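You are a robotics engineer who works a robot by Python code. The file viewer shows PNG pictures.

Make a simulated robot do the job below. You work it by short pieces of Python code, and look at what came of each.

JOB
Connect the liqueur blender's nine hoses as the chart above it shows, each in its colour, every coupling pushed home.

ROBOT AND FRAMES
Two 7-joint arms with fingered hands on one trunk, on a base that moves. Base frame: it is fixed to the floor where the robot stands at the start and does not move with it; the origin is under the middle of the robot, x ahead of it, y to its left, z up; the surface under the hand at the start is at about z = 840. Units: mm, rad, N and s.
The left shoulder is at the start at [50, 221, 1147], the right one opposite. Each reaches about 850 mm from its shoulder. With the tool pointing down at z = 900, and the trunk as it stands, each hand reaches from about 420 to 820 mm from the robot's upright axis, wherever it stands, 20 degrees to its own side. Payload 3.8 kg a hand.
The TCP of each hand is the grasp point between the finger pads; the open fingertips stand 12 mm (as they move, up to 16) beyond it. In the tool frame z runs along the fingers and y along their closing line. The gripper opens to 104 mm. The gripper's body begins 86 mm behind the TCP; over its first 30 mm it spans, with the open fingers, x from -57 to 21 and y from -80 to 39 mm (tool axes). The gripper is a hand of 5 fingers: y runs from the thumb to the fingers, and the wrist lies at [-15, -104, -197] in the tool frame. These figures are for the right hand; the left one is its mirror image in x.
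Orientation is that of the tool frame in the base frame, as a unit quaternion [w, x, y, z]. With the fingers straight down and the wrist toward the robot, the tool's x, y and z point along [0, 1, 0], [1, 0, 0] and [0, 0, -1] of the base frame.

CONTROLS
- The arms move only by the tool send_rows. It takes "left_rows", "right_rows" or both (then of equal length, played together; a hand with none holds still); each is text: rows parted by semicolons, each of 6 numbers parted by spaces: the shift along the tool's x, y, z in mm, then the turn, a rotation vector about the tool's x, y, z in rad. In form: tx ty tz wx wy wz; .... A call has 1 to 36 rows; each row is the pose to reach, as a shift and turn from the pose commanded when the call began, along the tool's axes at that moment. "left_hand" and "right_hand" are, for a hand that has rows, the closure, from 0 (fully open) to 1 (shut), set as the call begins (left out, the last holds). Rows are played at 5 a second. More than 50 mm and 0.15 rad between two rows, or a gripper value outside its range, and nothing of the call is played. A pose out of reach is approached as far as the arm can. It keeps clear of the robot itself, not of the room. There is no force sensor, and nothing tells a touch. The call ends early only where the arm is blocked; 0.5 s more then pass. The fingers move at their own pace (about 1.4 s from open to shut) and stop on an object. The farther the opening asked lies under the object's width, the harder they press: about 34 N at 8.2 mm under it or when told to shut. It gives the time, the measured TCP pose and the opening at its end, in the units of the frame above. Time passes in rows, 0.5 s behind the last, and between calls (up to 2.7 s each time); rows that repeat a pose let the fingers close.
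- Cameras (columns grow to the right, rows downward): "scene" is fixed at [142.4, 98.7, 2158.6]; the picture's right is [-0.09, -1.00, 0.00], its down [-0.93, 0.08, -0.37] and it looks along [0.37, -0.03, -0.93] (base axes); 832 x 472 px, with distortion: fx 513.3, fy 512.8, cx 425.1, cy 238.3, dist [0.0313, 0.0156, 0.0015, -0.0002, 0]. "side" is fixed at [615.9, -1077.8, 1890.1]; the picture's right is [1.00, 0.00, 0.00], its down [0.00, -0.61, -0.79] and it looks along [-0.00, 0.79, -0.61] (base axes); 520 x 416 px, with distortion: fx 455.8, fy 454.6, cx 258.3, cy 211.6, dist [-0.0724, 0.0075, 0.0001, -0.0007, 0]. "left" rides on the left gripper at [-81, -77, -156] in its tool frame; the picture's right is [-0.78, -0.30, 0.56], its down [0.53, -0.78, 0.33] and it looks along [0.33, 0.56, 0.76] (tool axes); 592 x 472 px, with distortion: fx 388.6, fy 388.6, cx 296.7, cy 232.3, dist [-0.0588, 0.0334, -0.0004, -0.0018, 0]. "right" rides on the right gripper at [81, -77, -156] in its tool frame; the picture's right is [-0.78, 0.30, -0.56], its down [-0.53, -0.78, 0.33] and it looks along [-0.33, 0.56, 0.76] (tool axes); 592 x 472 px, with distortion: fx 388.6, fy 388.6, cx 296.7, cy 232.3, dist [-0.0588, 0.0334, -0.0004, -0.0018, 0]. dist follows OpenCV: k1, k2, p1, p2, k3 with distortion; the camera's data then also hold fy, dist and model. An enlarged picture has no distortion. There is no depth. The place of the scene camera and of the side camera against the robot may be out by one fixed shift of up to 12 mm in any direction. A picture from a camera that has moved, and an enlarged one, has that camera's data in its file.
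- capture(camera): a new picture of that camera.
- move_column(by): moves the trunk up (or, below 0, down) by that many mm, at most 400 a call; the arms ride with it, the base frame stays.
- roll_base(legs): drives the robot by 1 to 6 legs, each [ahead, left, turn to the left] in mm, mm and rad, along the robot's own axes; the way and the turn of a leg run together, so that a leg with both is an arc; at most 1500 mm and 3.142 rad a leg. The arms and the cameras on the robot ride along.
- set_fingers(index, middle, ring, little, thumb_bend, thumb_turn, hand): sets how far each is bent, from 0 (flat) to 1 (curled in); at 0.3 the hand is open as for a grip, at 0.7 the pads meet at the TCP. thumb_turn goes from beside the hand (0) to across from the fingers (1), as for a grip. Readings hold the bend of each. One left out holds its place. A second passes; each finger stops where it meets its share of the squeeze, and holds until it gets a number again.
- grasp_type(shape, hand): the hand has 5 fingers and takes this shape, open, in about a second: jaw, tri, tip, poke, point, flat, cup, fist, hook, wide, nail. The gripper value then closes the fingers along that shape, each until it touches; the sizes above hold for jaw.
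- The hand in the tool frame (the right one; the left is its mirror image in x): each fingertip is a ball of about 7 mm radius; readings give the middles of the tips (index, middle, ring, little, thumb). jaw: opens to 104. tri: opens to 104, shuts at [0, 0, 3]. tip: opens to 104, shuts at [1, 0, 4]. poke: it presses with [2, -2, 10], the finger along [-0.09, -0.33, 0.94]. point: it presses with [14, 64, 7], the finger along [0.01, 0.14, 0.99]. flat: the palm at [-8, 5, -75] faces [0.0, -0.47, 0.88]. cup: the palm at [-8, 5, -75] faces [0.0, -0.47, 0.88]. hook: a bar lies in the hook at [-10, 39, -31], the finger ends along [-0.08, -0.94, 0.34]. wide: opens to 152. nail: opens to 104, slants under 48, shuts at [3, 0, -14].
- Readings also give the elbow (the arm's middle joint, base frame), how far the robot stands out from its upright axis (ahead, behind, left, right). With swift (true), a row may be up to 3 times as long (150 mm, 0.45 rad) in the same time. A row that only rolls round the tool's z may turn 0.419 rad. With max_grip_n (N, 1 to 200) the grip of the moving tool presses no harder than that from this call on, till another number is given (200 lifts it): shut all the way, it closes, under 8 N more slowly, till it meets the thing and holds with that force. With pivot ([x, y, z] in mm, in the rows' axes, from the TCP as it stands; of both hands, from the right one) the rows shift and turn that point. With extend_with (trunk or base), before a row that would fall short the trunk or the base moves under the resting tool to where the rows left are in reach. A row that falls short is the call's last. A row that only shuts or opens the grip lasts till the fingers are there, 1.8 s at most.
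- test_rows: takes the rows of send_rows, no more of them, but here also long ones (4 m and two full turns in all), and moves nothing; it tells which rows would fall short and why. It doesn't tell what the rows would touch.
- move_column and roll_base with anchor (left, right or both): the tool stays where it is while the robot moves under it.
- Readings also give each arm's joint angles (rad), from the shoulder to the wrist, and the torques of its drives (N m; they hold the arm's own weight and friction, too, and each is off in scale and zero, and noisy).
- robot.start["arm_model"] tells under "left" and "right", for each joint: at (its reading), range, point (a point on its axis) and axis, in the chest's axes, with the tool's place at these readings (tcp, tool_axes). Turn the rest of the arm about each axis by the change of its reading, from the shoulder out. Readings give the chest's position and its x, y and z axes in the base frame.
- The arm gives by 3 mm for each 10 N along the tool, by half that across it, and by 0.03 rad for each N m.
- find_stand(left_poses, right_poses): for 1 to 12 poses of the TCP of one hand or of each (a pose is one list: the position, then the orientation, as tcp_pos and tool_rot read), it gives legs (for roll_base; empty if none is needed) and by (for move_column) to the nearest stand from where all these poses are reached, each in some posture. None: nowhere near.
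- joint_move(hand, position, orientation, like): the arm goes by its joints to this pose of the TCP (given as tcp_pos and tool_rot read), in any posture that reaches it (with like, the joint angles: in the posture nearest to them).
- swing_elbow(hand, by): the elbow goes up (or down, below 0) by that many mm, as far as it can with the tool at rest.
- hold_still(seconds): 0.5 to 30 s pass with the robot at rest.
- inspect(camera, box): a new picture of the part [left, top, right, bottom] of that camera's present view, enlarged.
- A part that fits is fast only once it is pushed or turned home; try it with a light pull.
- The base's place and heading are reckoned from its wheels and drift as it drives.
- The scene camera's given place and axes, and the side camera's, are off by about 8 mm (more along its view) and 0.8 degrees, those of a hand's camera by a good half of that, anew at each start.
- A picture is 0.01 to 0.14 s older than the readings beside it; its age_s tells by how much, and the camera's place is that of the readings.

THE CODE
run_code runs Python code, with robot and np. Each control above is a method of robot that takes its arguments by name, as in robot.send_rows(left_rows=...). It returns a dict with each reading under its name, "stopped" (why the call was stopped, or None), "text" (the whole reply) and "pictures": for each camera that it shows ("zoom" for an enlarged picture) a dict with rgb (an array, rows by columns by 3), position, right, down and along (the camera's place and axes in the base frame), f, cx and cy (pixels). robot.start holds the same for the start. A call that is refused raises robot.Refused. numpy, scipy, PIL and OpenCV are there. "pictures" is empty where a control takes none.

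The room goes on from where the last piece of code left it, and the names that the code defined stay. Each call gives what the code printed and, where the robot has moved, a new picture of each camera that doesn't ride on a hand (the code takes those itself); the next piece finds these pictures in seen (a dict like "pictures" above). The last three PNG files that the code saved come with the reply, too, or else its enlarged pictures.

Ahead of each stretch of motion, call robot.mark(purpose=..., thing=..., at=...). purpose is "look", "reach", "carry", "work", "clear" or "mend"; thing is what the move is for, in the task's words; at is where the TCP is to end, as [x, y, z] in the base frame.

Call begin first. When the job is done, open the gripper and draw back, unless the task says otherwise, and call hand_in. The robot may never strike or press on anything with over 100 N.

Request:
begin()

```text
The code runs in /workdir/runs/start0.
clock: 0.0
left_tcp_pos: [412.8, 274.8, 1401.5]
left_tool_rot: [0.001, 0.708, 0.707, -0.001]
left_width: 103.9
left_shape: jaw
left_bend: [0.3, 0.3, 0.3, 0.3, 0.3, 0.97]
left_fingertips: [[-5.3, 58.3, 2.7], [10.9, 58.9, 4.0], [28.5, 59.1, 1.1], [44.1, 56.7, -19.2], [0.2, -59.1, 1.9]]
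left_joint angles: [2.62, 0.831, -1.353, 1.337, 1.658, -2.011, 0.546]
left_joint torques: [8.25, -4.72, 3.87, 0.25, -0.36, 0.73, 0.24]
left_elbow: [179.7, 419.0, 1322.3]
right_tcp_pos: [489.4, -80.9, 1312.7]
right_tool_rot: [0.0, 0.708, 0.706, -0.001]
right_width: 103.8
right_shape: jaw
right_bend: [0.3, 0.3, 0.3, 0.3, 0.3, 0.97]
right_fingertips: [[6.1, 58.0, 3.7], [-10.6, 58.9, 3.6], [-28.4, 59.2, -0.8], [-43.2, 56.8, -19.2], [0.2, -58.7, 1.7]]
right_joint angles: [2.147, 0.4, -0.998, 1.414, 1.276, -2.011, 0.892]
right_joint torques: [12.14, 0.8, 5.57, -0.7, -0.53, 0.47, 0.01]
right_elbow: [296.7, -314.0, 1281.3]
trunk travel left (down, up): [-225.0, 231.0]
robot x, y, heading: [3.5, -2.9, 0.004]
stands out: [567.0, 316.0, 487.0, 391.0]
chest position: [10.6, 0.4, 1153.0]
chest axes: [[0.99, 0.0, -0.1411], [0.0, 1.0, -0.0001], [0.1411, 0.0001, 0.99]]
at 0 s; pictures: scene, side
```

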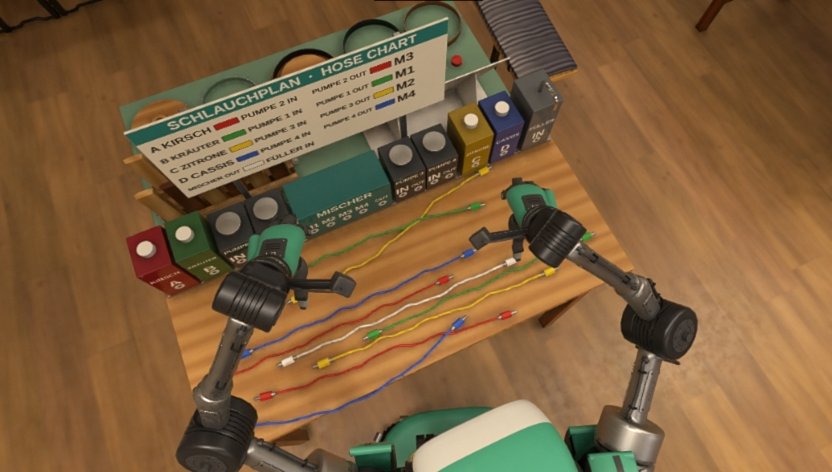

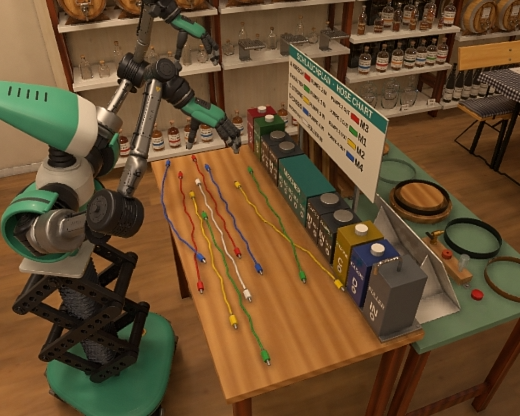

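```python
import numpy as np, cv2
from PIL import Image
print(robot.start.keys())
print(robot.start['arm_model'])
for k,v in robot.start['pictures'].items():
    print(k,{a:(b if a!='rgb' else b.shape) for a,b in v.items()})
r=robot.inspect(camera='scene',box=[110,10,470,210])
r=robot.inspect(camera='scene',box=[110,130,410,320])
r=robot.inspect(camera='scene',box=[330,50,630,240])
print(r['text'])
print({a:(b if a!='rgb' else b.shape) for a,b in r['pictures']['zoom'].items()})
```

```text
dict_keys(['stopped', 'text', 'clock', 'left_tcp_pos', 'left_tool_rot', 'left_width', 'left_shape', 'left_bend', 'left_fingertips', 'left_joint angles', 'left_joint torques', 'left_elbow', 'right_tcp_pos', 'right_tool_rot', 'right_width', 'right_shape', 'right_bend', 'right_fingertips', 'right_joint angles', 'right_joint torques', 'right_elbow', 'trunk travel left (down, up)', 'robot x, y, heading', 'stands out', 'chest position', 'chest axes', 'pictures', 'arm_model'])
{'left': {'at': [2.61922, 0.83025, -1.35228, 1.33605, 1.65719, -2.0101, 0.54611], 'range': [[-1.15192, 2.96706], [-0.40143, 2.56563], [-2.56563, 2.56563], [0.03491, 2.51327], [-2.86234, 2.86234], [-2.00713, 2.00713], [-3.00197, 3.00197]], 'point': [[39.7, 152.0, 0.2], [39.7, 221.0, 0.2], [69.2, 285.7, 51.5], [143.0, 417.1, 192.7], [177.2, 393.6, 293.5], [231.8, 289.0, 482.8], [270.8, 289.0, 444.0]], 'axis': [[0.0, -1.0, -0.0001], [-0.8668, 0.0, 0.4987], [-0.3365, -0.7381, -0.5849], [0.926, -0.1462, -0.3482], [-0.245, 0.469, -0.8485], [-0.3663, -0.8551, -0.3669], [-0.7083, 0.0005, 0.7059]], 'slides': [False, False, False, False, False, False, False], 'tcp': [363.0, 273.9, 302.2], 'tool_axes': [[-0.0005, 1.0, -0.0012], [0.99, 0.0006, 0.1408], [0.1408, -0.0011, -0.99]]}, 'right': {'at': [2.14641, 0.40038, -0.9985, 1.41372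, 1.27618, -2.0101, 0.89186], 'range': [[-1.15192, 2.96706], [-0.40143, 2.56563], [-2.56563, 2.56563], [0.03491, 2.51327], [-2.86234, 2.86234], [-2.00713, 2.00713], [-3.00197, 3.00197]], 'point': [[39.7, -152.1, 0.2], [39.7, -221.2, 0.2], [107.4, -255.3, 44.1], [264.6, -312.1, 165.4], [297.9, -253.2, 250.9], [320.4, -96.3, 407.8], [359.4, -96.3, 368.9]], 'axis': [[0.0, -1.0, -0.0001], [0.5445, 0.0001, -0.8388], [0.7724, -0.3898, 0.5014], [-0.6348, -0.4988, 0.5901], [0.101, 0.7037, 0.7033], [0.5487, -0.6291, 0.5506], [0.7082, -0.0002, -0.706]], 'slides': [False, False, False, False, False, False, False], 'tcp': [451.6, -81.3, 227.2], 'tool_axes': [[0.0012, 1.0, 0.0009], [0.9901, -0.0013, 0.1407], [0.1407, 0.0007, -0.9901]]}}
scene {'position': array([ 142.4,   98.7, 2158.6]), 'right': array([-0.0876, -0.9962,  0.    ]), 'down': array([-0.9259,  0.0814, -0.3689]), 'along': array([ 0.3675, -0.0323, -0.9295]), 'f': 513.3, 'cx': 425.1, 'cy': 238.3, 'fy': 512.8, 'dist': array([ 0.0313,  0.0156,  0.0015, -0.0002,  0.    ]), 'model': 'radial', 'age_s': 0.117, 'rgb': (472, 832, 3)}
right {'position': array([4.128e+02, 1.100e+00, 1.470e+03]), 'right': array([ 0.2949, -0.7775,  0.5553]), 'down': array([-0.7776, -0.533 , -0.3333]), 'along': array([ 0.5552, -0.3336, -0.7619]), 'f': 388.6, 'cx': 296.7, 'cy': 232.3, 'fy': 388.6, 'dist': array([-0.0588,  0.0334, -0.0004, -0.0018,  0.    ]), 'model': 'radial', 'age_s': 0.092, 'rgb': (472, 592, 3)}
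left {'position': array([ 335.6,  193.3, 1555.6]), 'right': array([-0.2962, -0.7771, -0.5553]), 'down': array([-0.7767,  0.5343, -0.3334]), 'along': array([ 0.5558,  0.3325, -0.7619]), 'f': 388.6, 'cx': 296.7, 'cy': 232.3, 'fy': 388.6, 'dist': array([-0.0588,  0.0334, -0.0004, -0.0018,  0.    ]), 'model': 'radial', 'age_s': 0.103, 'rgb': (472, 592, 3)}
side {'position': array([  615.9, -1077.8,  1890.1]), 'right': array([1.    , 0.0033, 0.    ]), 'down': array([ 0.002 , -0.6146, -0.7888]), 'along': array([-0.0026,  0.7888, -0.6146]), 'f': 455.8, 'cx': 258.3, 'cy': 211.6, 'fy': 454.6, 'dist': array([-0.0724,  0.0075,  0.0001, -0.0007,  0.    ]), 'model': 'radial', 'age_s': 0.103, 'rgb': (416, 520, 3)}
2.50 times; it has an f, cx and cy of its own
{'position': array([ 142.4,   98.7, 2158.6]), 'right': array([-0.0876, -0.9962,  0.    ]), 'down': array([-0.9259,  0.0814, -0.3689]), 'along': array([ 0.3675, -0.0323, -0.9295]), 'f': 1282.3, 'cx': 279.9, 'cy': 469.3, 'age_s': 0.117, 'rgb': (474, 832, 3)}
at 0 s; pictures: 002_zoom.png, 003_zoom.png, 004_zoom.png
```

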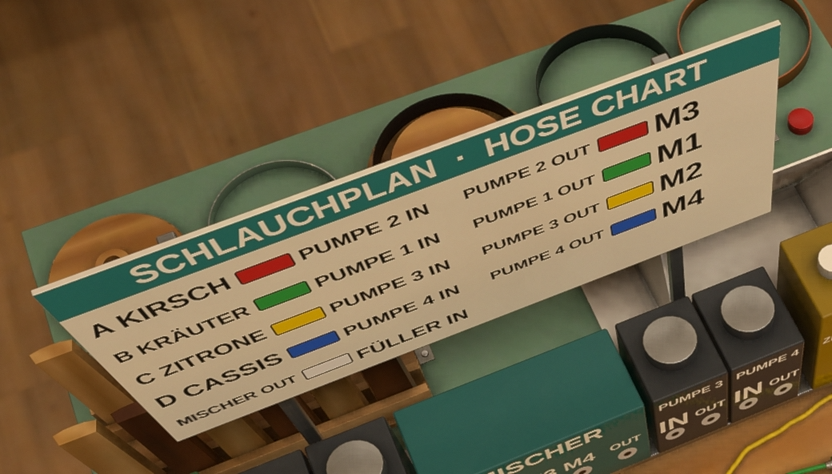

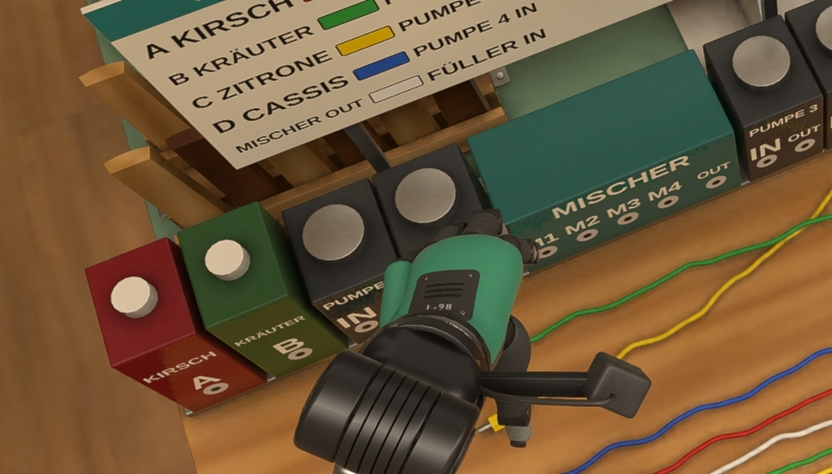

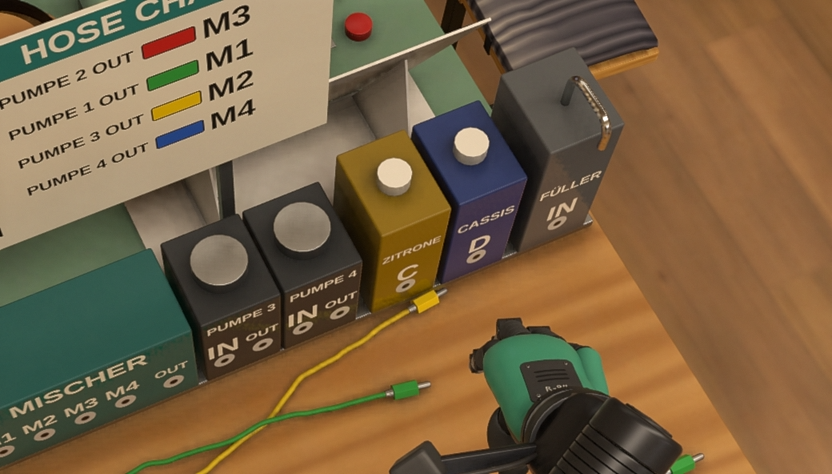

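```python
import os
def save(p,name):
    Image.fromarray(p['rgb']).save(name)
P0={}
for c in ['left','right']:
    P0[c]=robot.capture(camera=c)['pictures'][c]; save(P0[c],c+'.png')
P0['hoses']=robot.inspect(camera='scene',box=[220,150,610,440])['pictures']['zoom']; save(P0['hoses'],'z.png')
```

```text
at 0 s; pictures: left.png, right.png, z.png
```

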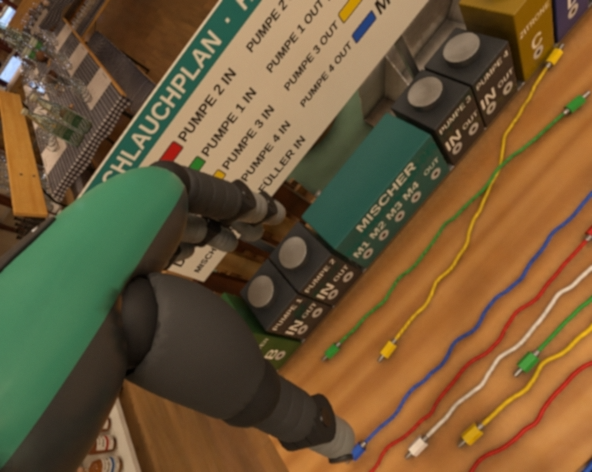

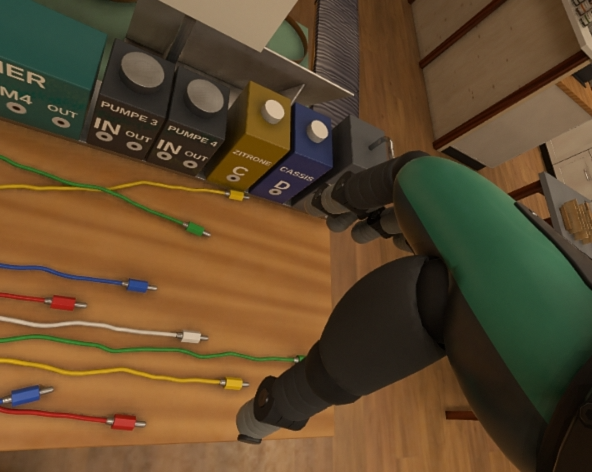

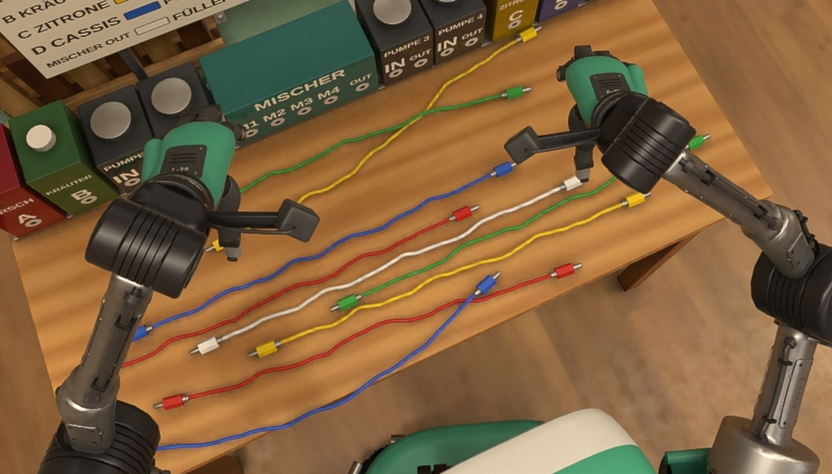

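```python
def zoom(cam,box,name=None):
    p=robot.inspect(camera=cam,box=[int(round(b)) for b in box])['pictures']['zoom']
    if name: save(p,name)
    return p
Z={}
Z['r1']=zoom('right',[0,60,200,210],'a.png')
Z['r2']=zoom('right',[0,270,260,450],'b.png')
Z['s1']=zoom('side',[150,130,400,380],'c.png')
```

```text
at 0 s; pictures: a.png, b.png, c.png
```

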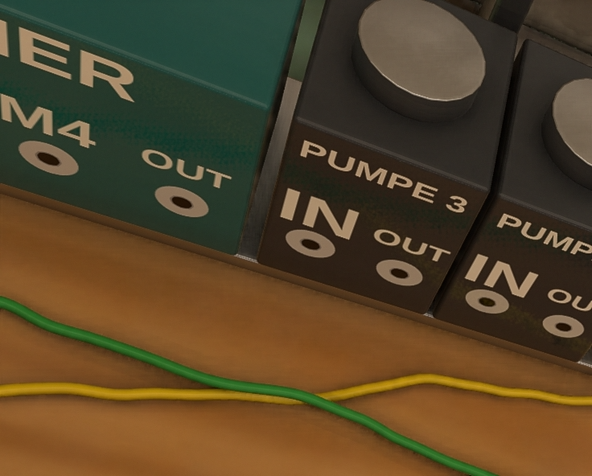

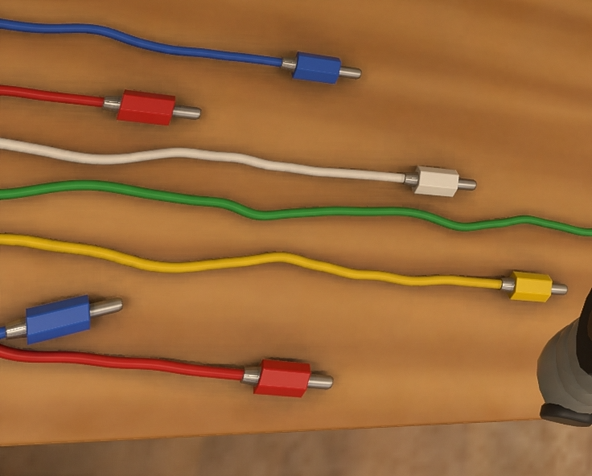

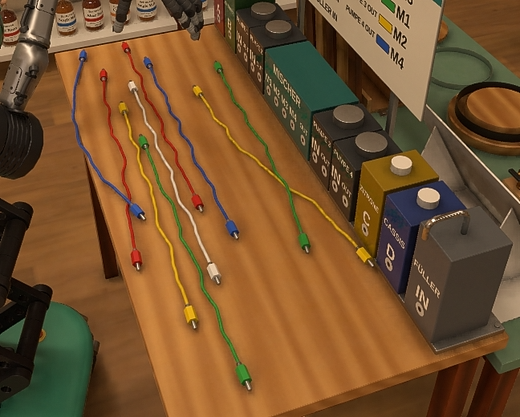

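```python
def ray(p,u,v):
    fy=p.get('fy',p['f'])
    if 'dist' in p and p['dist'] is not None:
        K=np.array([[p['f'],0,p['cx']],[0,fy,p['cy']],[0,0,1.]])
        x,y=cv2.undistortPoints(np.array([[[u,v]]],float),K,np.array(p['dist'],float))[0,0]
    else:
        x,y=(u-p['cx'])/p['f'],(v-p['cy'])/fy
    d=x*np.array(p['right'])+y*np.array(p['down'])+np.array(p['along'])
    return np.array(p['position'],float),d/np.linalg.norm(d)
def onz(p,u,v,z):
    o,d=ray(p,u,v); return o+d*(z-o[2])/d[2]
def proj(p,X):
    X=np.atleast_2d(np.array(X,float))-np.array(p['position'])
    c=np.stack([X@np.array(p['right']),X@np.array(p['down']),X@np.array(p['along'])],1)
    x=c[:,0]/c[:,2]; y=c[:,1]/c[:,2]
    if 'dist' in p and p['dist'] is not None:
        k1,k2,p1,p2,k3=p['dist']; r2=x*x+y*y; f=1+k1*r2+k2*r2**2+k3*r2**3
        x,y=x*f+2*p1*x*y+p2*(r2+2*x*x), y*f+p1*(r2+2*y*y)+2*p2*x*y
    return np.stack([x*p['f']+p['cx'],y*p.get('fy',p['f'])+p['cy']],1)
def tri(rays):
    A=np.zeros((3,3));b=np.zeros(3)
    for o,d in rays:
        M=np.eye(3)-np.outer(d,d);A+=M;b+=M@o
    X=np.linalg.solve(A,b)
    return X,[float(np.linalg.norm(np.cross(X-o,d))) for o,d in rays]
Z['c1']=zoom('scene',[150,225,290,305],'a.png')
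Z['c2']=zoom('scene',[295,175,435,255],'b.png')
Z['c3']=zoom('scene',[420,120,560,200],'c.png')
```

```text
at 0 s; pictures: a.png, b.png, c.png
```

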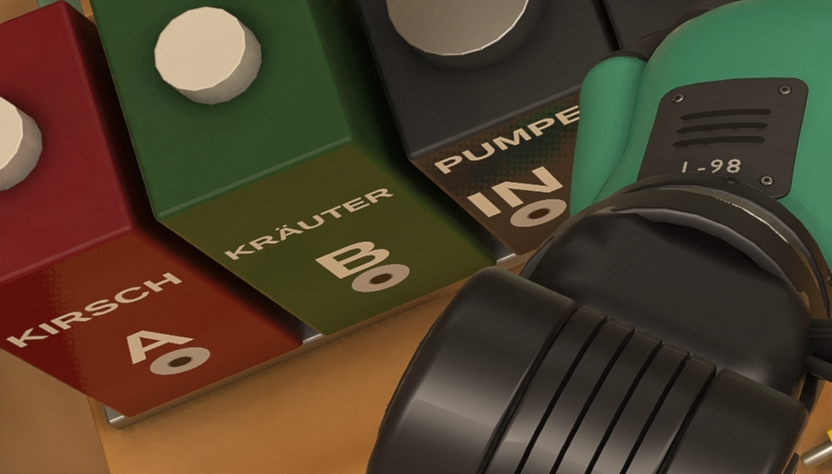

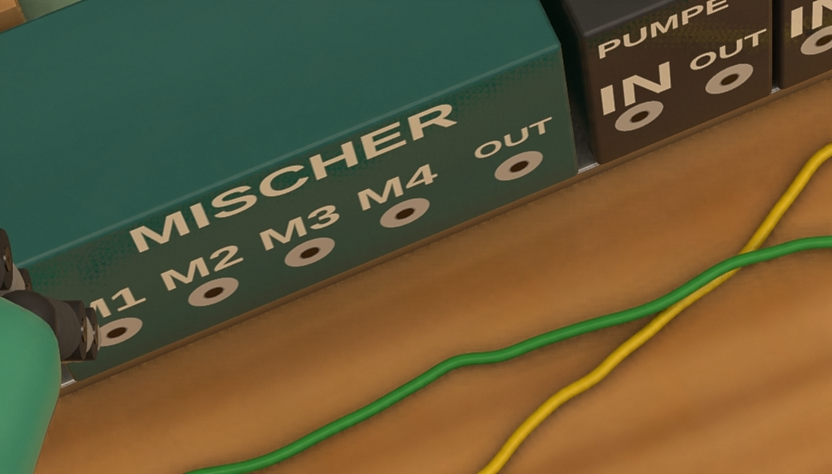

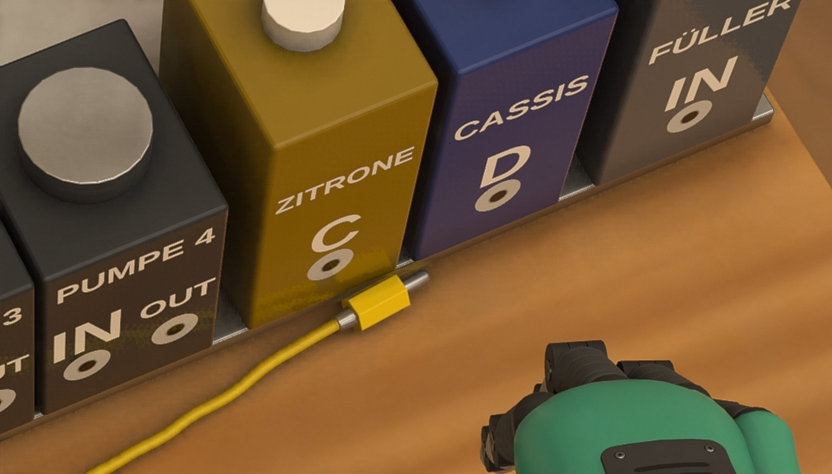

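```python
Z['l1']=zoom('left',[255,245,375,365],'a.png')
Z['l2']=zoom('left',[345,145,465,265],'b.png')
Z['l3']=zoom('left',[440,20,560,160],'c.png')
```

```text
at 0 s; pictures: a.png, b.png, c.png
```

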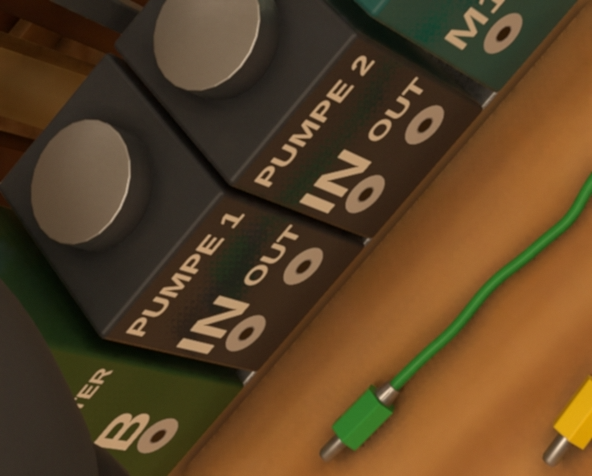

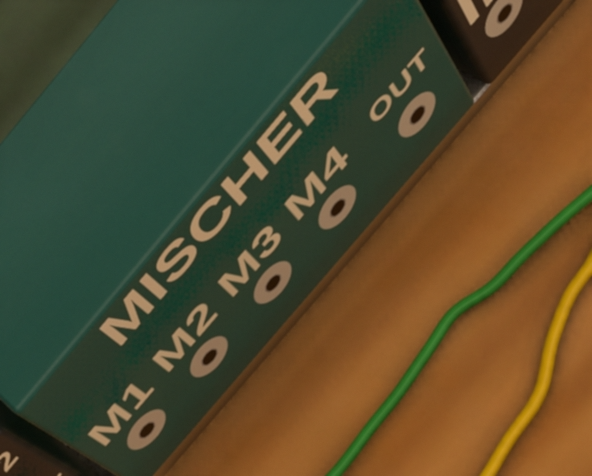

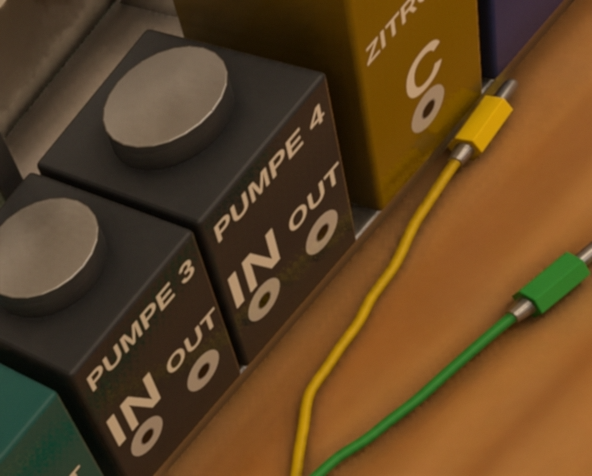

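```python
Z['r3']=zoom('right',[150,120,310,240],'a.png')
Z['s2']=zoom('side',[290,210,400,320],'b.png')
Z['s3']=zoom('side',[240,130,330,230],'c.png')
```

```text
at 0 s; pictures: a.png, b.png, c.png
```

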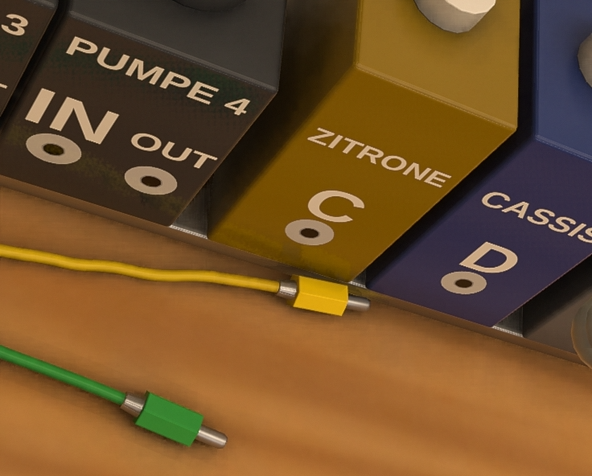

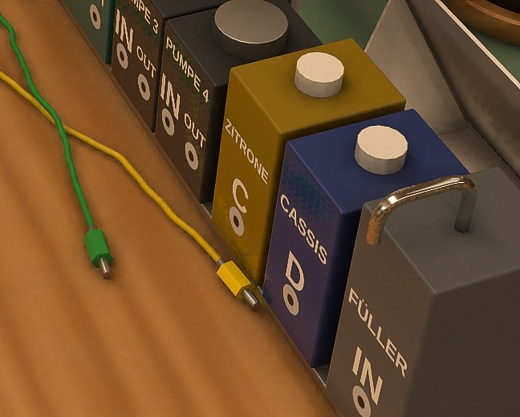

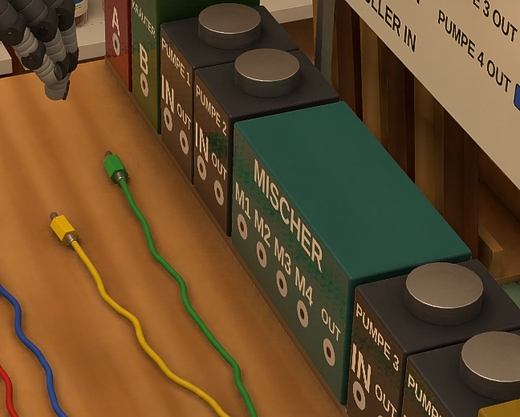

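```python
obs={
'c1':{'A':(180,361),'B':(380,278),'1I':(537,213)},
'c2':{'M1':(118,332),'M2':(213,292),'M3':(309,252),'M4':(404,213),'MO':(518,165),'3I':(639,116),'3O':(729,79)},
'c3':{'4I':(86,365),'4O':(175,328),'C':(330,264),'D':(497,195),'F':(689,116)},
'l1':{'B':(158,436),'1I':(246,333),'1O':(302,266),'2I':(364,194),'2O':(424,125),'M1':(503,34)},
'l2':{'M1':(146,429),'M2':(208,357),'M3':(272,283),'M4':(337,207),'MO':(417,114),'3I':(503,14)},
'l3':{'3I':(146,436),'3O':(203,370),'4I':(263,299),'4O':(321,232),'C':(427,108)},
'r1':{'M4':(48,158),'MO':(182,202),'3I':(310,244),'3O':(399,273),'4I':(487,302),'4O':(563,327)},
'r3':{'4I':(54,149),'4O':(151,181),'C':(309,233),'D':(464,283)},
's2':{'3I':(123,56),'3O':(144,88),'4I':(168,121),'4O':(192,156),'C':(236,220),'D':(291,299),'F':(361,402)},
's3':{'A':(116,45),'B':(143,84),'1I':(169,122),'1O':(184,143),'2I':(201,168),'2O':(219,192),'M1':(242,226),'M2':(262,254),'M3':(281,283),'M4':(302,313),'MO':(329,352),'3I':(359,397)},
}
names=['A','B','1I','1O','2I','2O','M1','M2','M3','M4','MO','3I','3O','4I','4O','C','D','F']
for n in names:
    rs=[(k,ray(Z[k],*o[n])) for k,o in obs.items() if n in o]
    X,e=tri([r for k,r in rs]); print(n,X.round(1),[(k,round(x,1)) for (k,_),x in zip(rs,e)])
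```

```text
A [569.1 681.9 909.1] [('c1', 7.4), ('s3', 7.4)]
B [593.9 604.  905.6] [('c1', 6.0), ('l1', 11.1), ('s3', 11.8)]
1I [620.5 540.6 898.9] [('c1', 6.7), ('l1', 10.9), ('s3', 11.6)]
1O [637.6 508.3 894.1] [('l1', 9.7), ('s3', 9.7)]
2I [653.6 461.8 895. ] [('l1', 9.5), ('s3', 9.5)]
2O [669.3 418.  895.8] [('l1', 10.1), ('s3', 10.1)]
M1 [685.6 354.5 898.3] [('c2', 9.5), ('l1', 7.9), ('l2', 7.3), ('s3', 13.7)]
M2 [703.6 309.5 900. ] [('c2', 7.6), ('l2', 10.5), ('s3', 11.7)]
M3 [719.1 265.4 900. ] [('c2', 7.4), ('l2', 10.2), ('s3', 11.1)]
M4 [734.3 222.1 899.3] [('c2', 7.7), ('l2', 8.7), ('r1', 3.1), ('s3', 11.9)]
MO [754.2 169.  898.4] [('c2', 7.7), ('l2', 8.6), ('r1', 3.2), ('s3', 11.6)]
3I [776.4 113.7 896.1] [('c2', 9.6), ('l2', 8.5), ('l3', 8.0), ('r1', 2.9), ('s2', 11.1), ('s3', 9.9)]
3O [791.3  68.9 896.8] [('c2', 8.0), ('l3', 7.8), ('r1', 3.7), ('s2', 10.8)]
4I [807.4  24.  897.5] [('c3', 8.6), ('l3', 7.2), ('r1', 2.8), ('r3', 2.6), ('s2', 11.3)]
4O [823.6 -19.1 896.5] [('c3', 9.1), ('l3', 7.3), ('r1', 3.1), ('r3', 2.9), ('s2', 10.9)]
C [850.9 -96.6 898. ] [('c3', 8.2), ('l3', 7.4), ('r3', 4.3), ('s2', 10.3)]
D [ 883.4 -181.4  900.3] [('c3', 8.3), ('r3', 6.1), ('s2', 7.5)]
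F [ 917.  -284.4  907. ] [('c3', 6.0), ('s2', 6.0)]
at 0 s; pictures: none, as the robot has not moved
```

```python
Z['r4']=zoom('right',[70,385,170,465],'a.png')
Z['r5']=zoom('right',[110,270,210,350],'b.png')
Z['s4']=zoom('side',[190,270,290,370],'c.png')
```

```text
at 0 s; pictures: a.png, b.png, c.png
```

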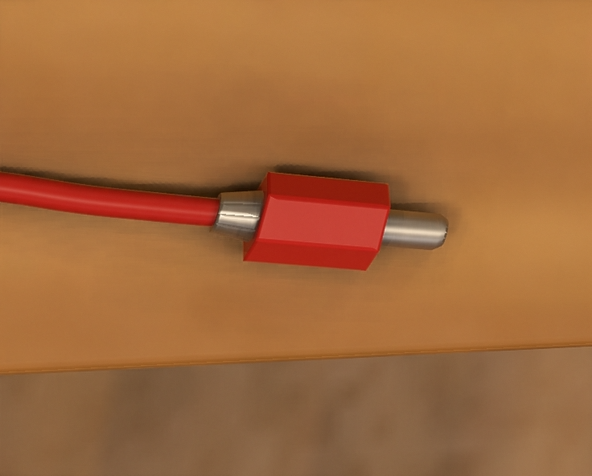

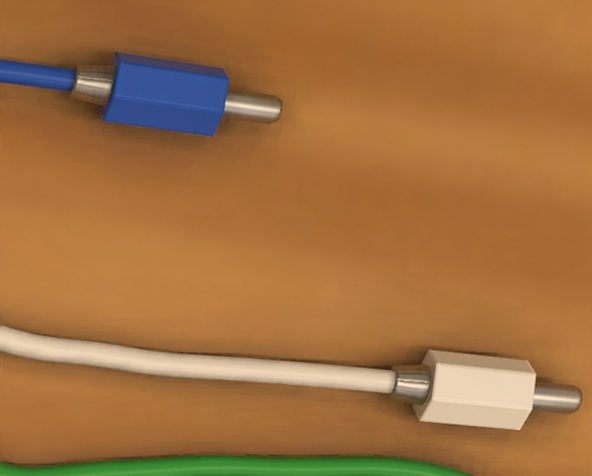

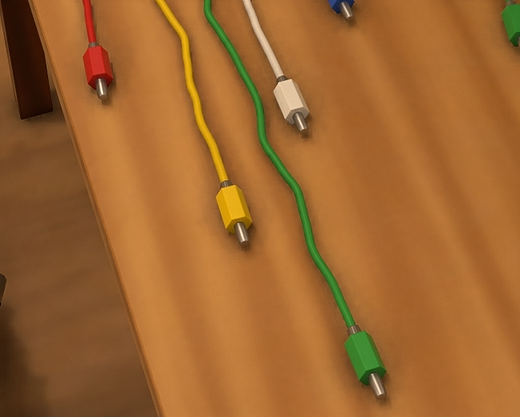

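```python
S0=robot.start['pictures']
# approximate pixel of each coupling in some start picture
app={'g1R':('scene',475,206),'y1R':('scene',485,170),'b1R':('scene',467,253),'r1R':('scene',445,280),'wR':('scene',510,262),'g2R':('side',266,356),'y2R':('scene',549,272),'r2R':('scene',507,315),'b2R':('scene',459,322),
'g1L':('left',332,352),'y1L':('left',388,349),'b1L':('scene',247,354),'r1L':('side',195,158),'wL':('scene',288,361),'g2L':('scene',374,334),'y2L':('scene',323,363),'r2L':('scene',266,396),'b2L':('side',168,162)}
PL={k:onz(S0[c],u,v,850) for k,(c,u,v) in app.items()}
def colmask(rgb,c):
    h=cv2.cvtColor(rgb,cv2.COLOR_RGB2HSV).astype(int);H,S,V=h[...,0],h[...,1],h[...,2]
    if c=='r': m=((H<6)|(H>170))&(S>130)&(V>50)
    if c=='g': m=(H>40)&(H<80)&(S>90)&(V>35)
    if c=='b': m=(H>100)&(H<130)&(S>80)&(V>35)
    if c=='y': m=(H>19)&(H<35)&(S>180)&(V>80)
    if c=='w': m=(S<95)&(V>125)
    return m.astype(np.uint8)
tiles=[];PZ={}
for k,X in PL.items():
    for c in ['scene','side','left','right']:
        p=S0[c];u,v=proj(p,X)[0];Hh,W=p['rgb'].shape[:2]
        if not(8<u<W-8 and 8<v<Hh-8): continue
        w,h=W/6,Hh/6
        l=min(max(u-w/2,0),W-w);t=min(max(v-h/2,0),Hh-h)
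        z=zoom(c,[l,t,l+w,t+h]);PZ[k,c]=z
print(len(PZ))
def blob(z,X,c):
    m=colmask(z['rgb'],c); dist=np.linalg.norm(X-z['position']); s=z['f']/dist
    r=int(5*s); m=cv2.morphologyEx(m,cv2.MORPH_CLOSE,np.ones((3,3),np.uint8))
    m2=cv2.morphologyEx(m,cv2.MORPH_OPEN,cv2.getStructuringElement(cv2.MORPH_ELLIPSE,(2*r+1,2*r+1)))
    n,lab,st,ce=cv2.connectedComponentsWithStats(m2)
    if n<2: return None
    uv=proj(z,X)[0]; i=1+np.argmin(np.linalg.norm(ce[1:]-uv,axis=1))
    if np.linalg.norm(ce[i]-uv)>35*s: return None
    return ce[i],st[i,4]/s/s,s
PB={}
for (k,c),z in PZ.items():
    b=blob(z,PL[k],k[0])
    if b is None: continue
    PB[k,c]=b[0]; u,v=b[0]; s=b[2]
    M=np.array([[2/s,0,75-u*2/s],[0,2/s,60-v*2/s]])
    t=cv2.warpAffine(z['rgb'],M,(150,120),flags=cv2.INTER_AREA); cv2.circle(t,(75,60),2,(255,0,255),-1)
    cv2.putText(t,f'{k} {c} {b[1]:.0f}',(2,12),0,0.42,(255,255,255),1); tiles.append(t)
def sheet(tiles,n,name):
    tiles=list(tiles)
    while len(tiles)%n: tiles.append(np.zeros_like(tiles[0]))
    Image.fromarray(np.vstack([np.hstack(tiles[i:i+n]) for i in range(0,len(tiles),n)])).save(name)
sheet(tiles,9,'a.png')
```

```text
53
at 0 s; pictures: a.png
```

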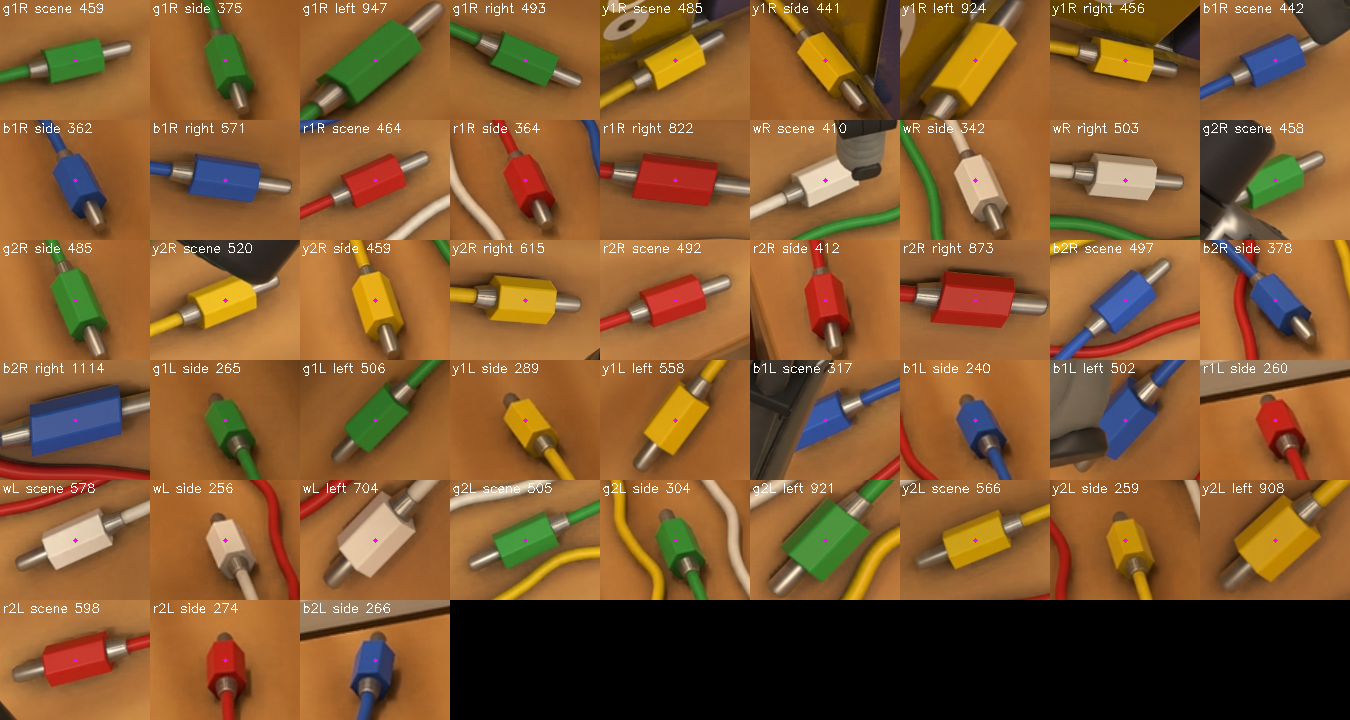

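```python
from scipy.optimize import least_squares
from scipy.spatial.transform import Rotation as Rot
def corr(p,d):
    R=np.stack([p['right'],p['down'],p['along']],1); U,_,Vt=np.linalg.svd(R); R=U@Vt
    q=dict(p); q['position']=np.array(p['position'])+R@d[:3]; R2=R@Rot.from_rotvec(d[3:6]).as_matrix()
    q['right'],q['down'],q['along']=R2.T; return q
camof={'c':'scene','l':'left','r':'right','s':'side'}
OB=[]
for k,o in obs.items():
    for n,uv in o.items(): OB.append((camof[k[0]],Z[k],n,np.array(uv,float),1.0))
bad={('wR','scene'),('g2R','scene'),('y2R','scene'),('b1L','scene'),('b1L','left')}
for (k,c),uv in PB.items():
    if (k,c) not in bad: OB.append((c,PZ[k,c],k,uv,1.5))
cams=['scene','side','left','right']; pn=list(PL)
def unpack(x):
    C={c:x[6*i:6*i+6] for i,c in enumerate(cams)}
    th,d,zs,zp=x[24:28]; n=np.array([np.cos(th),np.sin(th),0]); l=np.array([-np.sin(th),np.cos(th),0])
    P={k:n*d+l*x[28+i]+[0,0,zs] for i,k in enumerate(names)}
    for i,k in enumerate(pn): P[k]=np.array([x[46+2*i],x[47+2*i],zp])
    return C,P
def res(x):
    C,P=unpack(x); r=[]
    for c,p,n,uv,s in OB: r+=list((proj(corr(p,C[c]),P[n])[0]-uv)/s)
    for c in cams:
        sg=[8,8,11,.009,.009,.009] if c in('scene','side') else [3,3,4,.005,.005,.005]
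        r+=list(C[c]/sg)
    return np.array(r)
x0=np.r_[np.zeros(24),0.345,767,898,850,np.linspace(450,-580,18),np.concatenate([PL[k][:2] for k in pn])]
sol=least_squares(res,x0,loss='soft_l1',x_scale='jac'); C,P=unpack(sol.x)
cov=np.linalg.inv(sol.jac.T@sol.jac); sd=np.sqrt(np.diag(cov))
print(np.sqrt(np.mean(res(sol.x)[:-24]**2)))
np.set_printoptions(suppress=True,precision=3,linewidth=160)
for c in cams: print(c,C[c])
print(sol.x[24:28],sd[24:28]); print(dict(zip(names,sol.x[28:46].round(1))))
th=sol.x[24]; N=np.array([np.cos(th),np.sin(th),0]); L=np.array([-np.sin(th),np.cos(th),0])
for k in pn: print(k,P[k].round(1),round(P[k]@N),round(P[k]@L))
r=res(sol.x)[:-24].reshape(-1,2)
print([(c,n,rr.round(1)) for (c,p,n,uv,s),rr in zip(OB,r) if np.abs(rr).max()>2])
```

```text
0.5458107411003777
scene [-7.27  -7.954 -8.049 -0.011 -0.004 -0.004]
side [ 1.988  3.587  4.115 -0.003 -0.01   0.004]
left [ 0.722 -1.372  1.987 -0.003 -0.004  0.001]
right [-0.544  1.611 -4.691 -0.006 -0.004  0.004]
[  0.348 765.61  889.988 853.392] [0.004 5.027 6.617 6.882]
{'A': np.float64(470.9), 'B': np.float64(381.1), '1I': np.float64(308.9), '1O': np.float64(262.8), '2I': np.float64(213.9), '2O': np.float64(167.6), 'M1': np.float64(107.1), 'M2': np.float64(60.3), 'M3': np.float64(13.2), 'M4': np.float64(-33.9), 'MO': np.float64(-91.3), '3I': np.float64(-152.2), '3O': np.float64(-198.6), '4I': np.float64(-247.7), '4O': np.float64(-293.8), 'C': np.float64(-375.9), 'D': np.float64(-466.1), 'F': np.float64(-571.4)}
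g1R [735.6 -83.1 853.4] 663 -329
y1R [ 845.6 -120.4  853.4] 754 -401
b1R [598.7 -48.5 853.4] 546 -250
r1R [528.7  26.5 853.4] 506 -155
wR [ 566.4 -160.4  853.4] 478 -344
g2R [ 619.9 -375.1  853.4] 455 -564
y2R [ 531.1 -257.2  853.4] 412 -423
r2R [ 422.8 -126.   853.4] 355 -263
b2R [410.4   0.4 853.4] 386 -139
g1L [559.1 524.3 853.4] 704 302
y1L [512.6 415.5 853.4] 624 216
b1L [377.9 546.8 853.4] 542 385
r1L [312.2 622.4 853.4] 506 479
wL [351.5 436.9 853.4] 479 291
g2L [400.8 219.9 853.4] 452 70
y2L [340.1 347.7 853.4] 438 211
r2L [273.2 488.8 853.4] 423 366
b2L [208.6 582.1 853.4] 394 476
[('side', '1I', array([-1.2, -3. ])), ('side', 'wR', array([0.4, 2.1]))]
at 0 s; pictures: none, as the robot has not moved
```

```python
def W(n,s,z): return N*n+L*s+np.array([0,0,z])
def nsz(X): return np.array([X@N,X@L,X[2]])
def ortho(p,z,n0=250,n1=850,s0=-680,s1=600,sc=1.0):
    nn,ss=np.meshgrid(np.arange(n1,n0,-1/sc),np.arange(s1,s0,-1/sc),indexing='ij')
    X=nn[...,None]*N+ss[...,None]*L; X[...,2]=z
    uv=proj(p,X.reshape(-1,3)).reshape(*nn.shape,2).astype(np.float32)
    return cv2.remap(p['rgb'],uv[...,0],uv[...,1],cv2.INTER_CUBIC)
def grid(im,n0=250,n1=850,s0=-680,s1=600,sc=1.0,step=100):
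    im=im.copy()
    for n in range(int(np.ceil(n0/step))*step,n1,step):
        y=int((n1-n)*sc); cv2.line(im,(0,y),(12,y),(255,255,255),1); cv2.putText(im,str(n),(14,y+4),0,.4,(255,255,255),1)
    for s in range(int(np.ceil(s0/step))*step,s1,step):
        x=int((s1-s)*sc); cv2.line(im,(x,im.shape[0]-12),(x,im.shape[0]),(255,255,255),1); cv2.putText(im,str(s),(x-14,im.shape[0]-15),0,.4,(255,255,255),1)
    return im
zs=corr(zoom('side',[130,130,450,416]),C['side'])
Image.fromarray(grid(ortho(zs,846))).save('a.png')
zc=corr(zoom('scene',[150,130,650,460]),C['scene'])
Image.fromarray(grid(ortho(zc,846))).save('b.png')
def onwall(p,u,v,d=765.6):
    o,r=ray(p,u,v); return o+r*(d-o@N)/(r@N)
def wall(p,d=765.6,z0=820,z1=1150,s0=-680,s1=600,sc=1.0):
    zz,ss=np.meshgrid(np.arange(z1,z0,-1/sc),np.arange(s1,s0,-1/sc),indexing='ij')
    X=d*N+ss[...,None]*L; X[...,2]=zz
    uv=proj(p,X.reshape(-1,3)).reshape(*zz.shape,2).astype(np.float32)
    return cv2.remap(p['rgb'],uv[...,0],uv[...,1],cv2.INTER_CUBIC)
zc2=corr(zoom('scene',[110,40,590,310]),C['scene'])
Image.fromarray(grid(wall(zc2),820,1150,step=50)).save('c.png')
z=corr(Z['r4'],C['right'])
pts={k:onz(z,*uv,853.4) for k,uv in dict(rl=(268,172),rr=(244,262),fl=(389,184),fr=(366,270),tip=(447,231),fer=(218,211),p1=(410,211),p2=(404,247)).items()}
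for a,b in [('rl','rr'),('fl','fr'),('rl','fl'),('rr','fr'),('p1','p2')]: print(a,b,np.linalg.norm(pts[a]-pts[b]))
print(np.linalg.norm(pts['tip']-(pts['fl']+pts['fr'])/2),np.linalg.norm(pts['fer']-(pts['rl']+pts['rr'])/2))
```

```text
rl rr 18.970332650393427
fl fr 18.578113421963504
rl fl 28.002140347271517
rr fr 27.541037597858892
p1 p2 7.787789078937718
16.41413818558106 8.600283969129991
at 0 s; pictures: a.png, b.png, c.png
```

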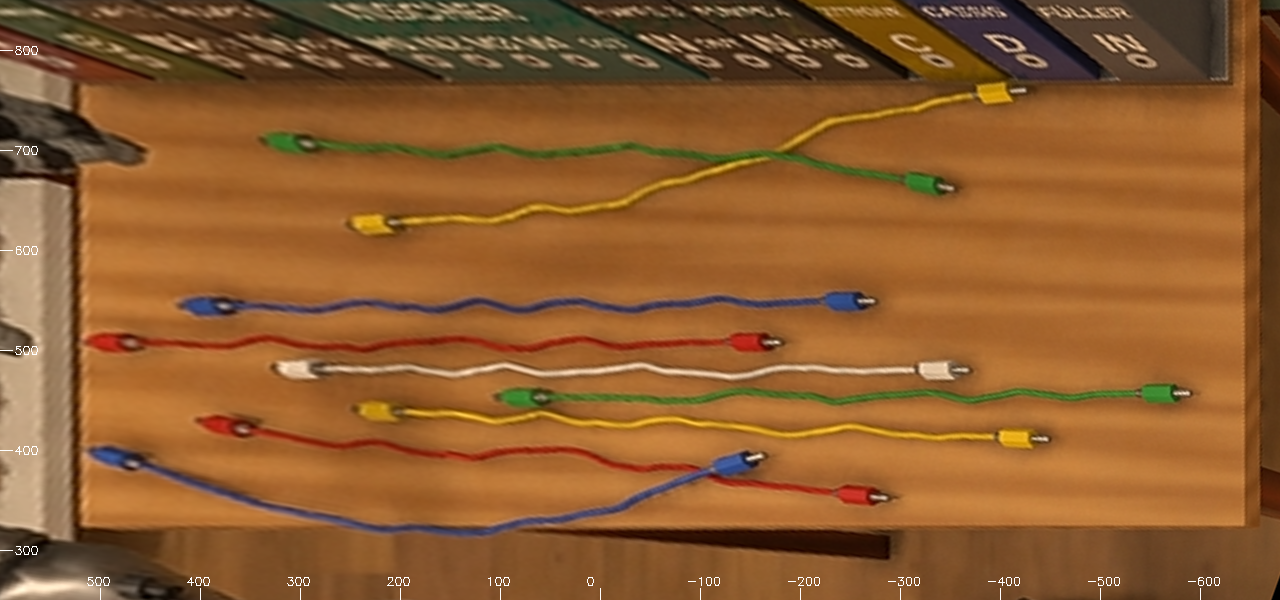

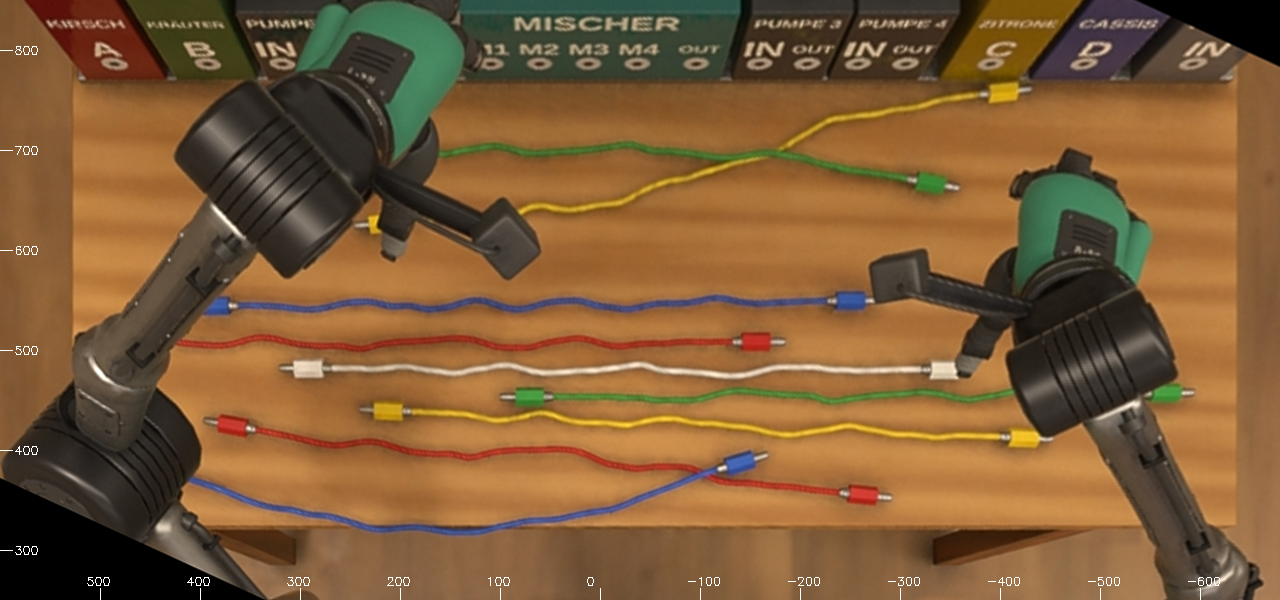

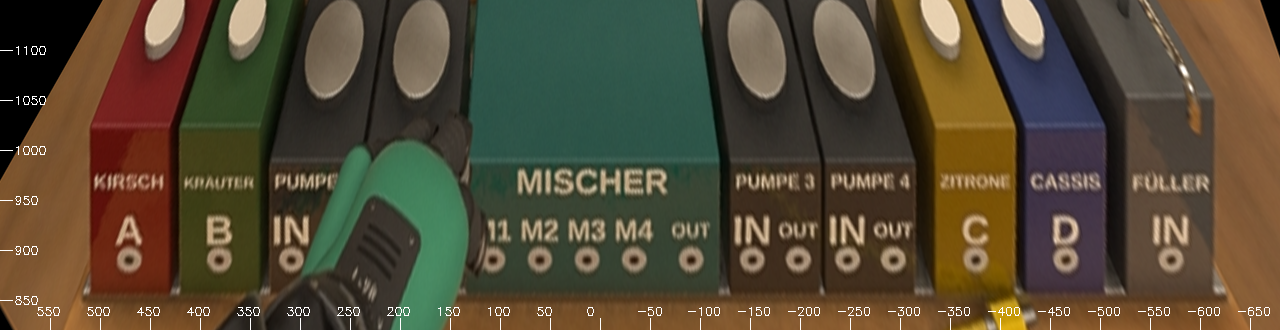

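```python
AM=robot.start['arm_model']
def rotm(a,t):
    x,y,z=a;c=np.cos(t);s=np.sin(t);C_=1-c
    return np.array([[c+x*x*C_,x*y*C_-z*s,x*z*C_+y*s],[y*x*C_+z*s,c+y*y*C_,y*z*C_-x*s],[z*x*C_-y*s,z*y*C_+x*s,c+z*z*C_]])
def onorm(R):
    U,_,Vt=np.linalg.svd(R); return U@Vt
KM={}
for h in AM:
    m=AM[h]; ax=np.array(m['axis']); ax/=np.linalg.norm(ax,axis=1)[:,None]
    KM[h]=dict(at=np.array(m['at']),lo=np.array(m['range'])[:,0],hi=np.array(m['range'])[:,1],pt=np.array(m['point']),ax=ax,tcp=np.array(m['tcp']),R=onorm(np.array(m['tool_axes']).T))
def fk(h,q):
    m=KM[h];R=np.eye(3);t=np.zeros(3);pts=[];axs=[]
    for i in range(7):
        pts.append(R@m['pt'][i]+t);axs.append(R@m['ax'][i])
        Ri=rotm(m['ax'][i],q[i]-m['at'][i]); t=t+R@(m['pt'][i]-Ri@m['pt'][i]); R=R@Ri
    return R@m['tcp']+t,R@m['R'],np.array(pts),np.array(axs)
def rvec(R):
    return cv2.Rodrigues(R)[0].ravel()
def ik(h,p,R,q0,it=60,mg=0.03):
    m=KM[h];q=np.array(q0,float)
    for k in range(it):
        P_,R_,pts,axs=fk(h,q); e=np.r_[(p-P_)/300,rvec(R@R_.T)]
        if np.linalg.norm(e)<1e-3: break
        J=np.vstack([np.cross(axs,P_-pts).T/300,axs.T]); act=np.ones(7,bool)
        for _ in range(3):
            Ja=J*act; dq=Ja.T@np.linalg.solve(Ja@Ja.T+2e-3*np.eye(6),e)
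            v=((q+dq>m['hi']-mg)&(q>=m['hi']-mg-1e-6))|((q+dq<m['lo']+mg)&(q<=m['lo']+mg+1e-6))
            if not (v&act).any(): break
            act&=~v
        s=np.abs(dq).max(); 
        if s>0.4: dq*=0.4/s
        q=np.clip(q+dq,m['lo']+mg,m['hi']-mg)
    return q,np.linalg.norm(e)
def Rtool(h,a,t,roll=0.):
    """a: direction of the pin; index side toward the pin, hand leaning back by t"""
    a=np.array(a,float);a/=np.linalg.norm(a);up=np.array([0,0,1.])-a*a[2];up/=np.linalg.norm(up)
    up=rotm(a,roll)@up
    z=a*np.sin(t)-up*np.cos(t); x=a*np.cos(t)+up*np.sin(t)
    if h=='left': x=-x
    return np.stack([x,np.cross(z,x),z],1)
def quat(R):
    x,y,z,w=Rot.from_matrix(R).as_quat(); return [float(w),float(x),float(y),float(z)]
def qR(q): return Rot.from_quat([q[1],q[2],q[3],q[0]]).as_matrix()
Rc0=onorm(np.array(robot.start['chest axes']).T); print(Rc0)
for h in KM:
    p,R,pts,_=fk(h,KM[h]['at']); print(Rc0@p+robot.start['chest position'],robot.start[h+'_tcp_pos'],np.linalg.norm(pts[3]-pts[1]),np.linalg.norm(pts[5]-pts[3]))
    p,R,pts,axs=fk(h,np.zeros(7)); print(pts.round(),axs.round(2),p.round())
t=np.radians(25)
for nm,lp,rp in [('insL',[(W(750,s,890),N) for s in (471,381,168,-91)],None),('insR',None,[(W(750,s,890),N) for s in (-571,-376,-152,13)]),
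  ('both',[(W(750,s,890),N) for s in (471,168,-91)],[(W(750,s,890),N) for s in (-571,-152,13)]),
  ('pick same',[(P[k],L) for k in pn if k[-1]=='L'],[(P[k],-L) for k in pn if k[-1]=='R'])]:
    kw={}
    if lp: kw['left_poses']=[list(map(float,p))+quat(Rtool('left',a,t)) for p,a in lp]
    if rp: kw['right_poses']=[list(map(float,p))+quat(Rtool('right',a,t)) for p,a in rp]
    try: print(nm,robot.find_stand(**kw)['text'])
    except Exception as e: print(nm,e)
```

```text
[[ 0.99  -0.     0.141]
 [-0.     1.     0.   ]
 [-0.141 -0.     0.99 ]]
[ 412.607  274.328 1400.93 ] [412.8, 274.8, 1401.5] 293.56830550997836 329.3221219414208
[[  40.  152.    0.]
 [  40.  221.    0.]
 [  40.  221.  -87.]
 [  69.  221. -292.]
 [  40.  221. -397.]
 [  40.  221. -620.]
 [  40.  221. -675.]] [[ 0. -1. -0.]
 [ 1.  0.  0.]
 [-0. -0.  1.]
 [-0. -1. -0.]
 [-0. -0.  1.]
 [ 0. -1. -0.]
 [-0. -0.  1.]] [   5.  206. -840.]
[ 489.74   -80.881 1314.215] [489.4, -80.9, 1312.7] 293.48570663662656 329.3038718266155
[[  40. -152.    0.]
 [  40. -221.    0.]
 [  40. -221.  -87.]
 [  69. -221. -292.]
 [  40. -221. -397.]
 [  40. -221. -620.]
 [  40. -221. -675.]] [[ 0. -1. -0.]
 [-1.  0. -0.]
 [ 0.  0. -1.]
 [-0. -1. -0.]
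 [ 0.  0. -1.]
 [-0. -1. -0.]
 [ 0.  0. -1.]] [   5. -206. -840.]
insL legs: [[150.0, 0.0, 0.0]]
by: -100.0
insR legs: [[150.0, 75.0, 0.0], [0.0, 0.0, 0.524]]
by: 0.0
both legs: [[150.0, 75.0, 0.0], [0.0, 0.0, 0.262]]
by: -100.0
pick same legs: None
by: None
at 0 s; pictures: scene, side
```

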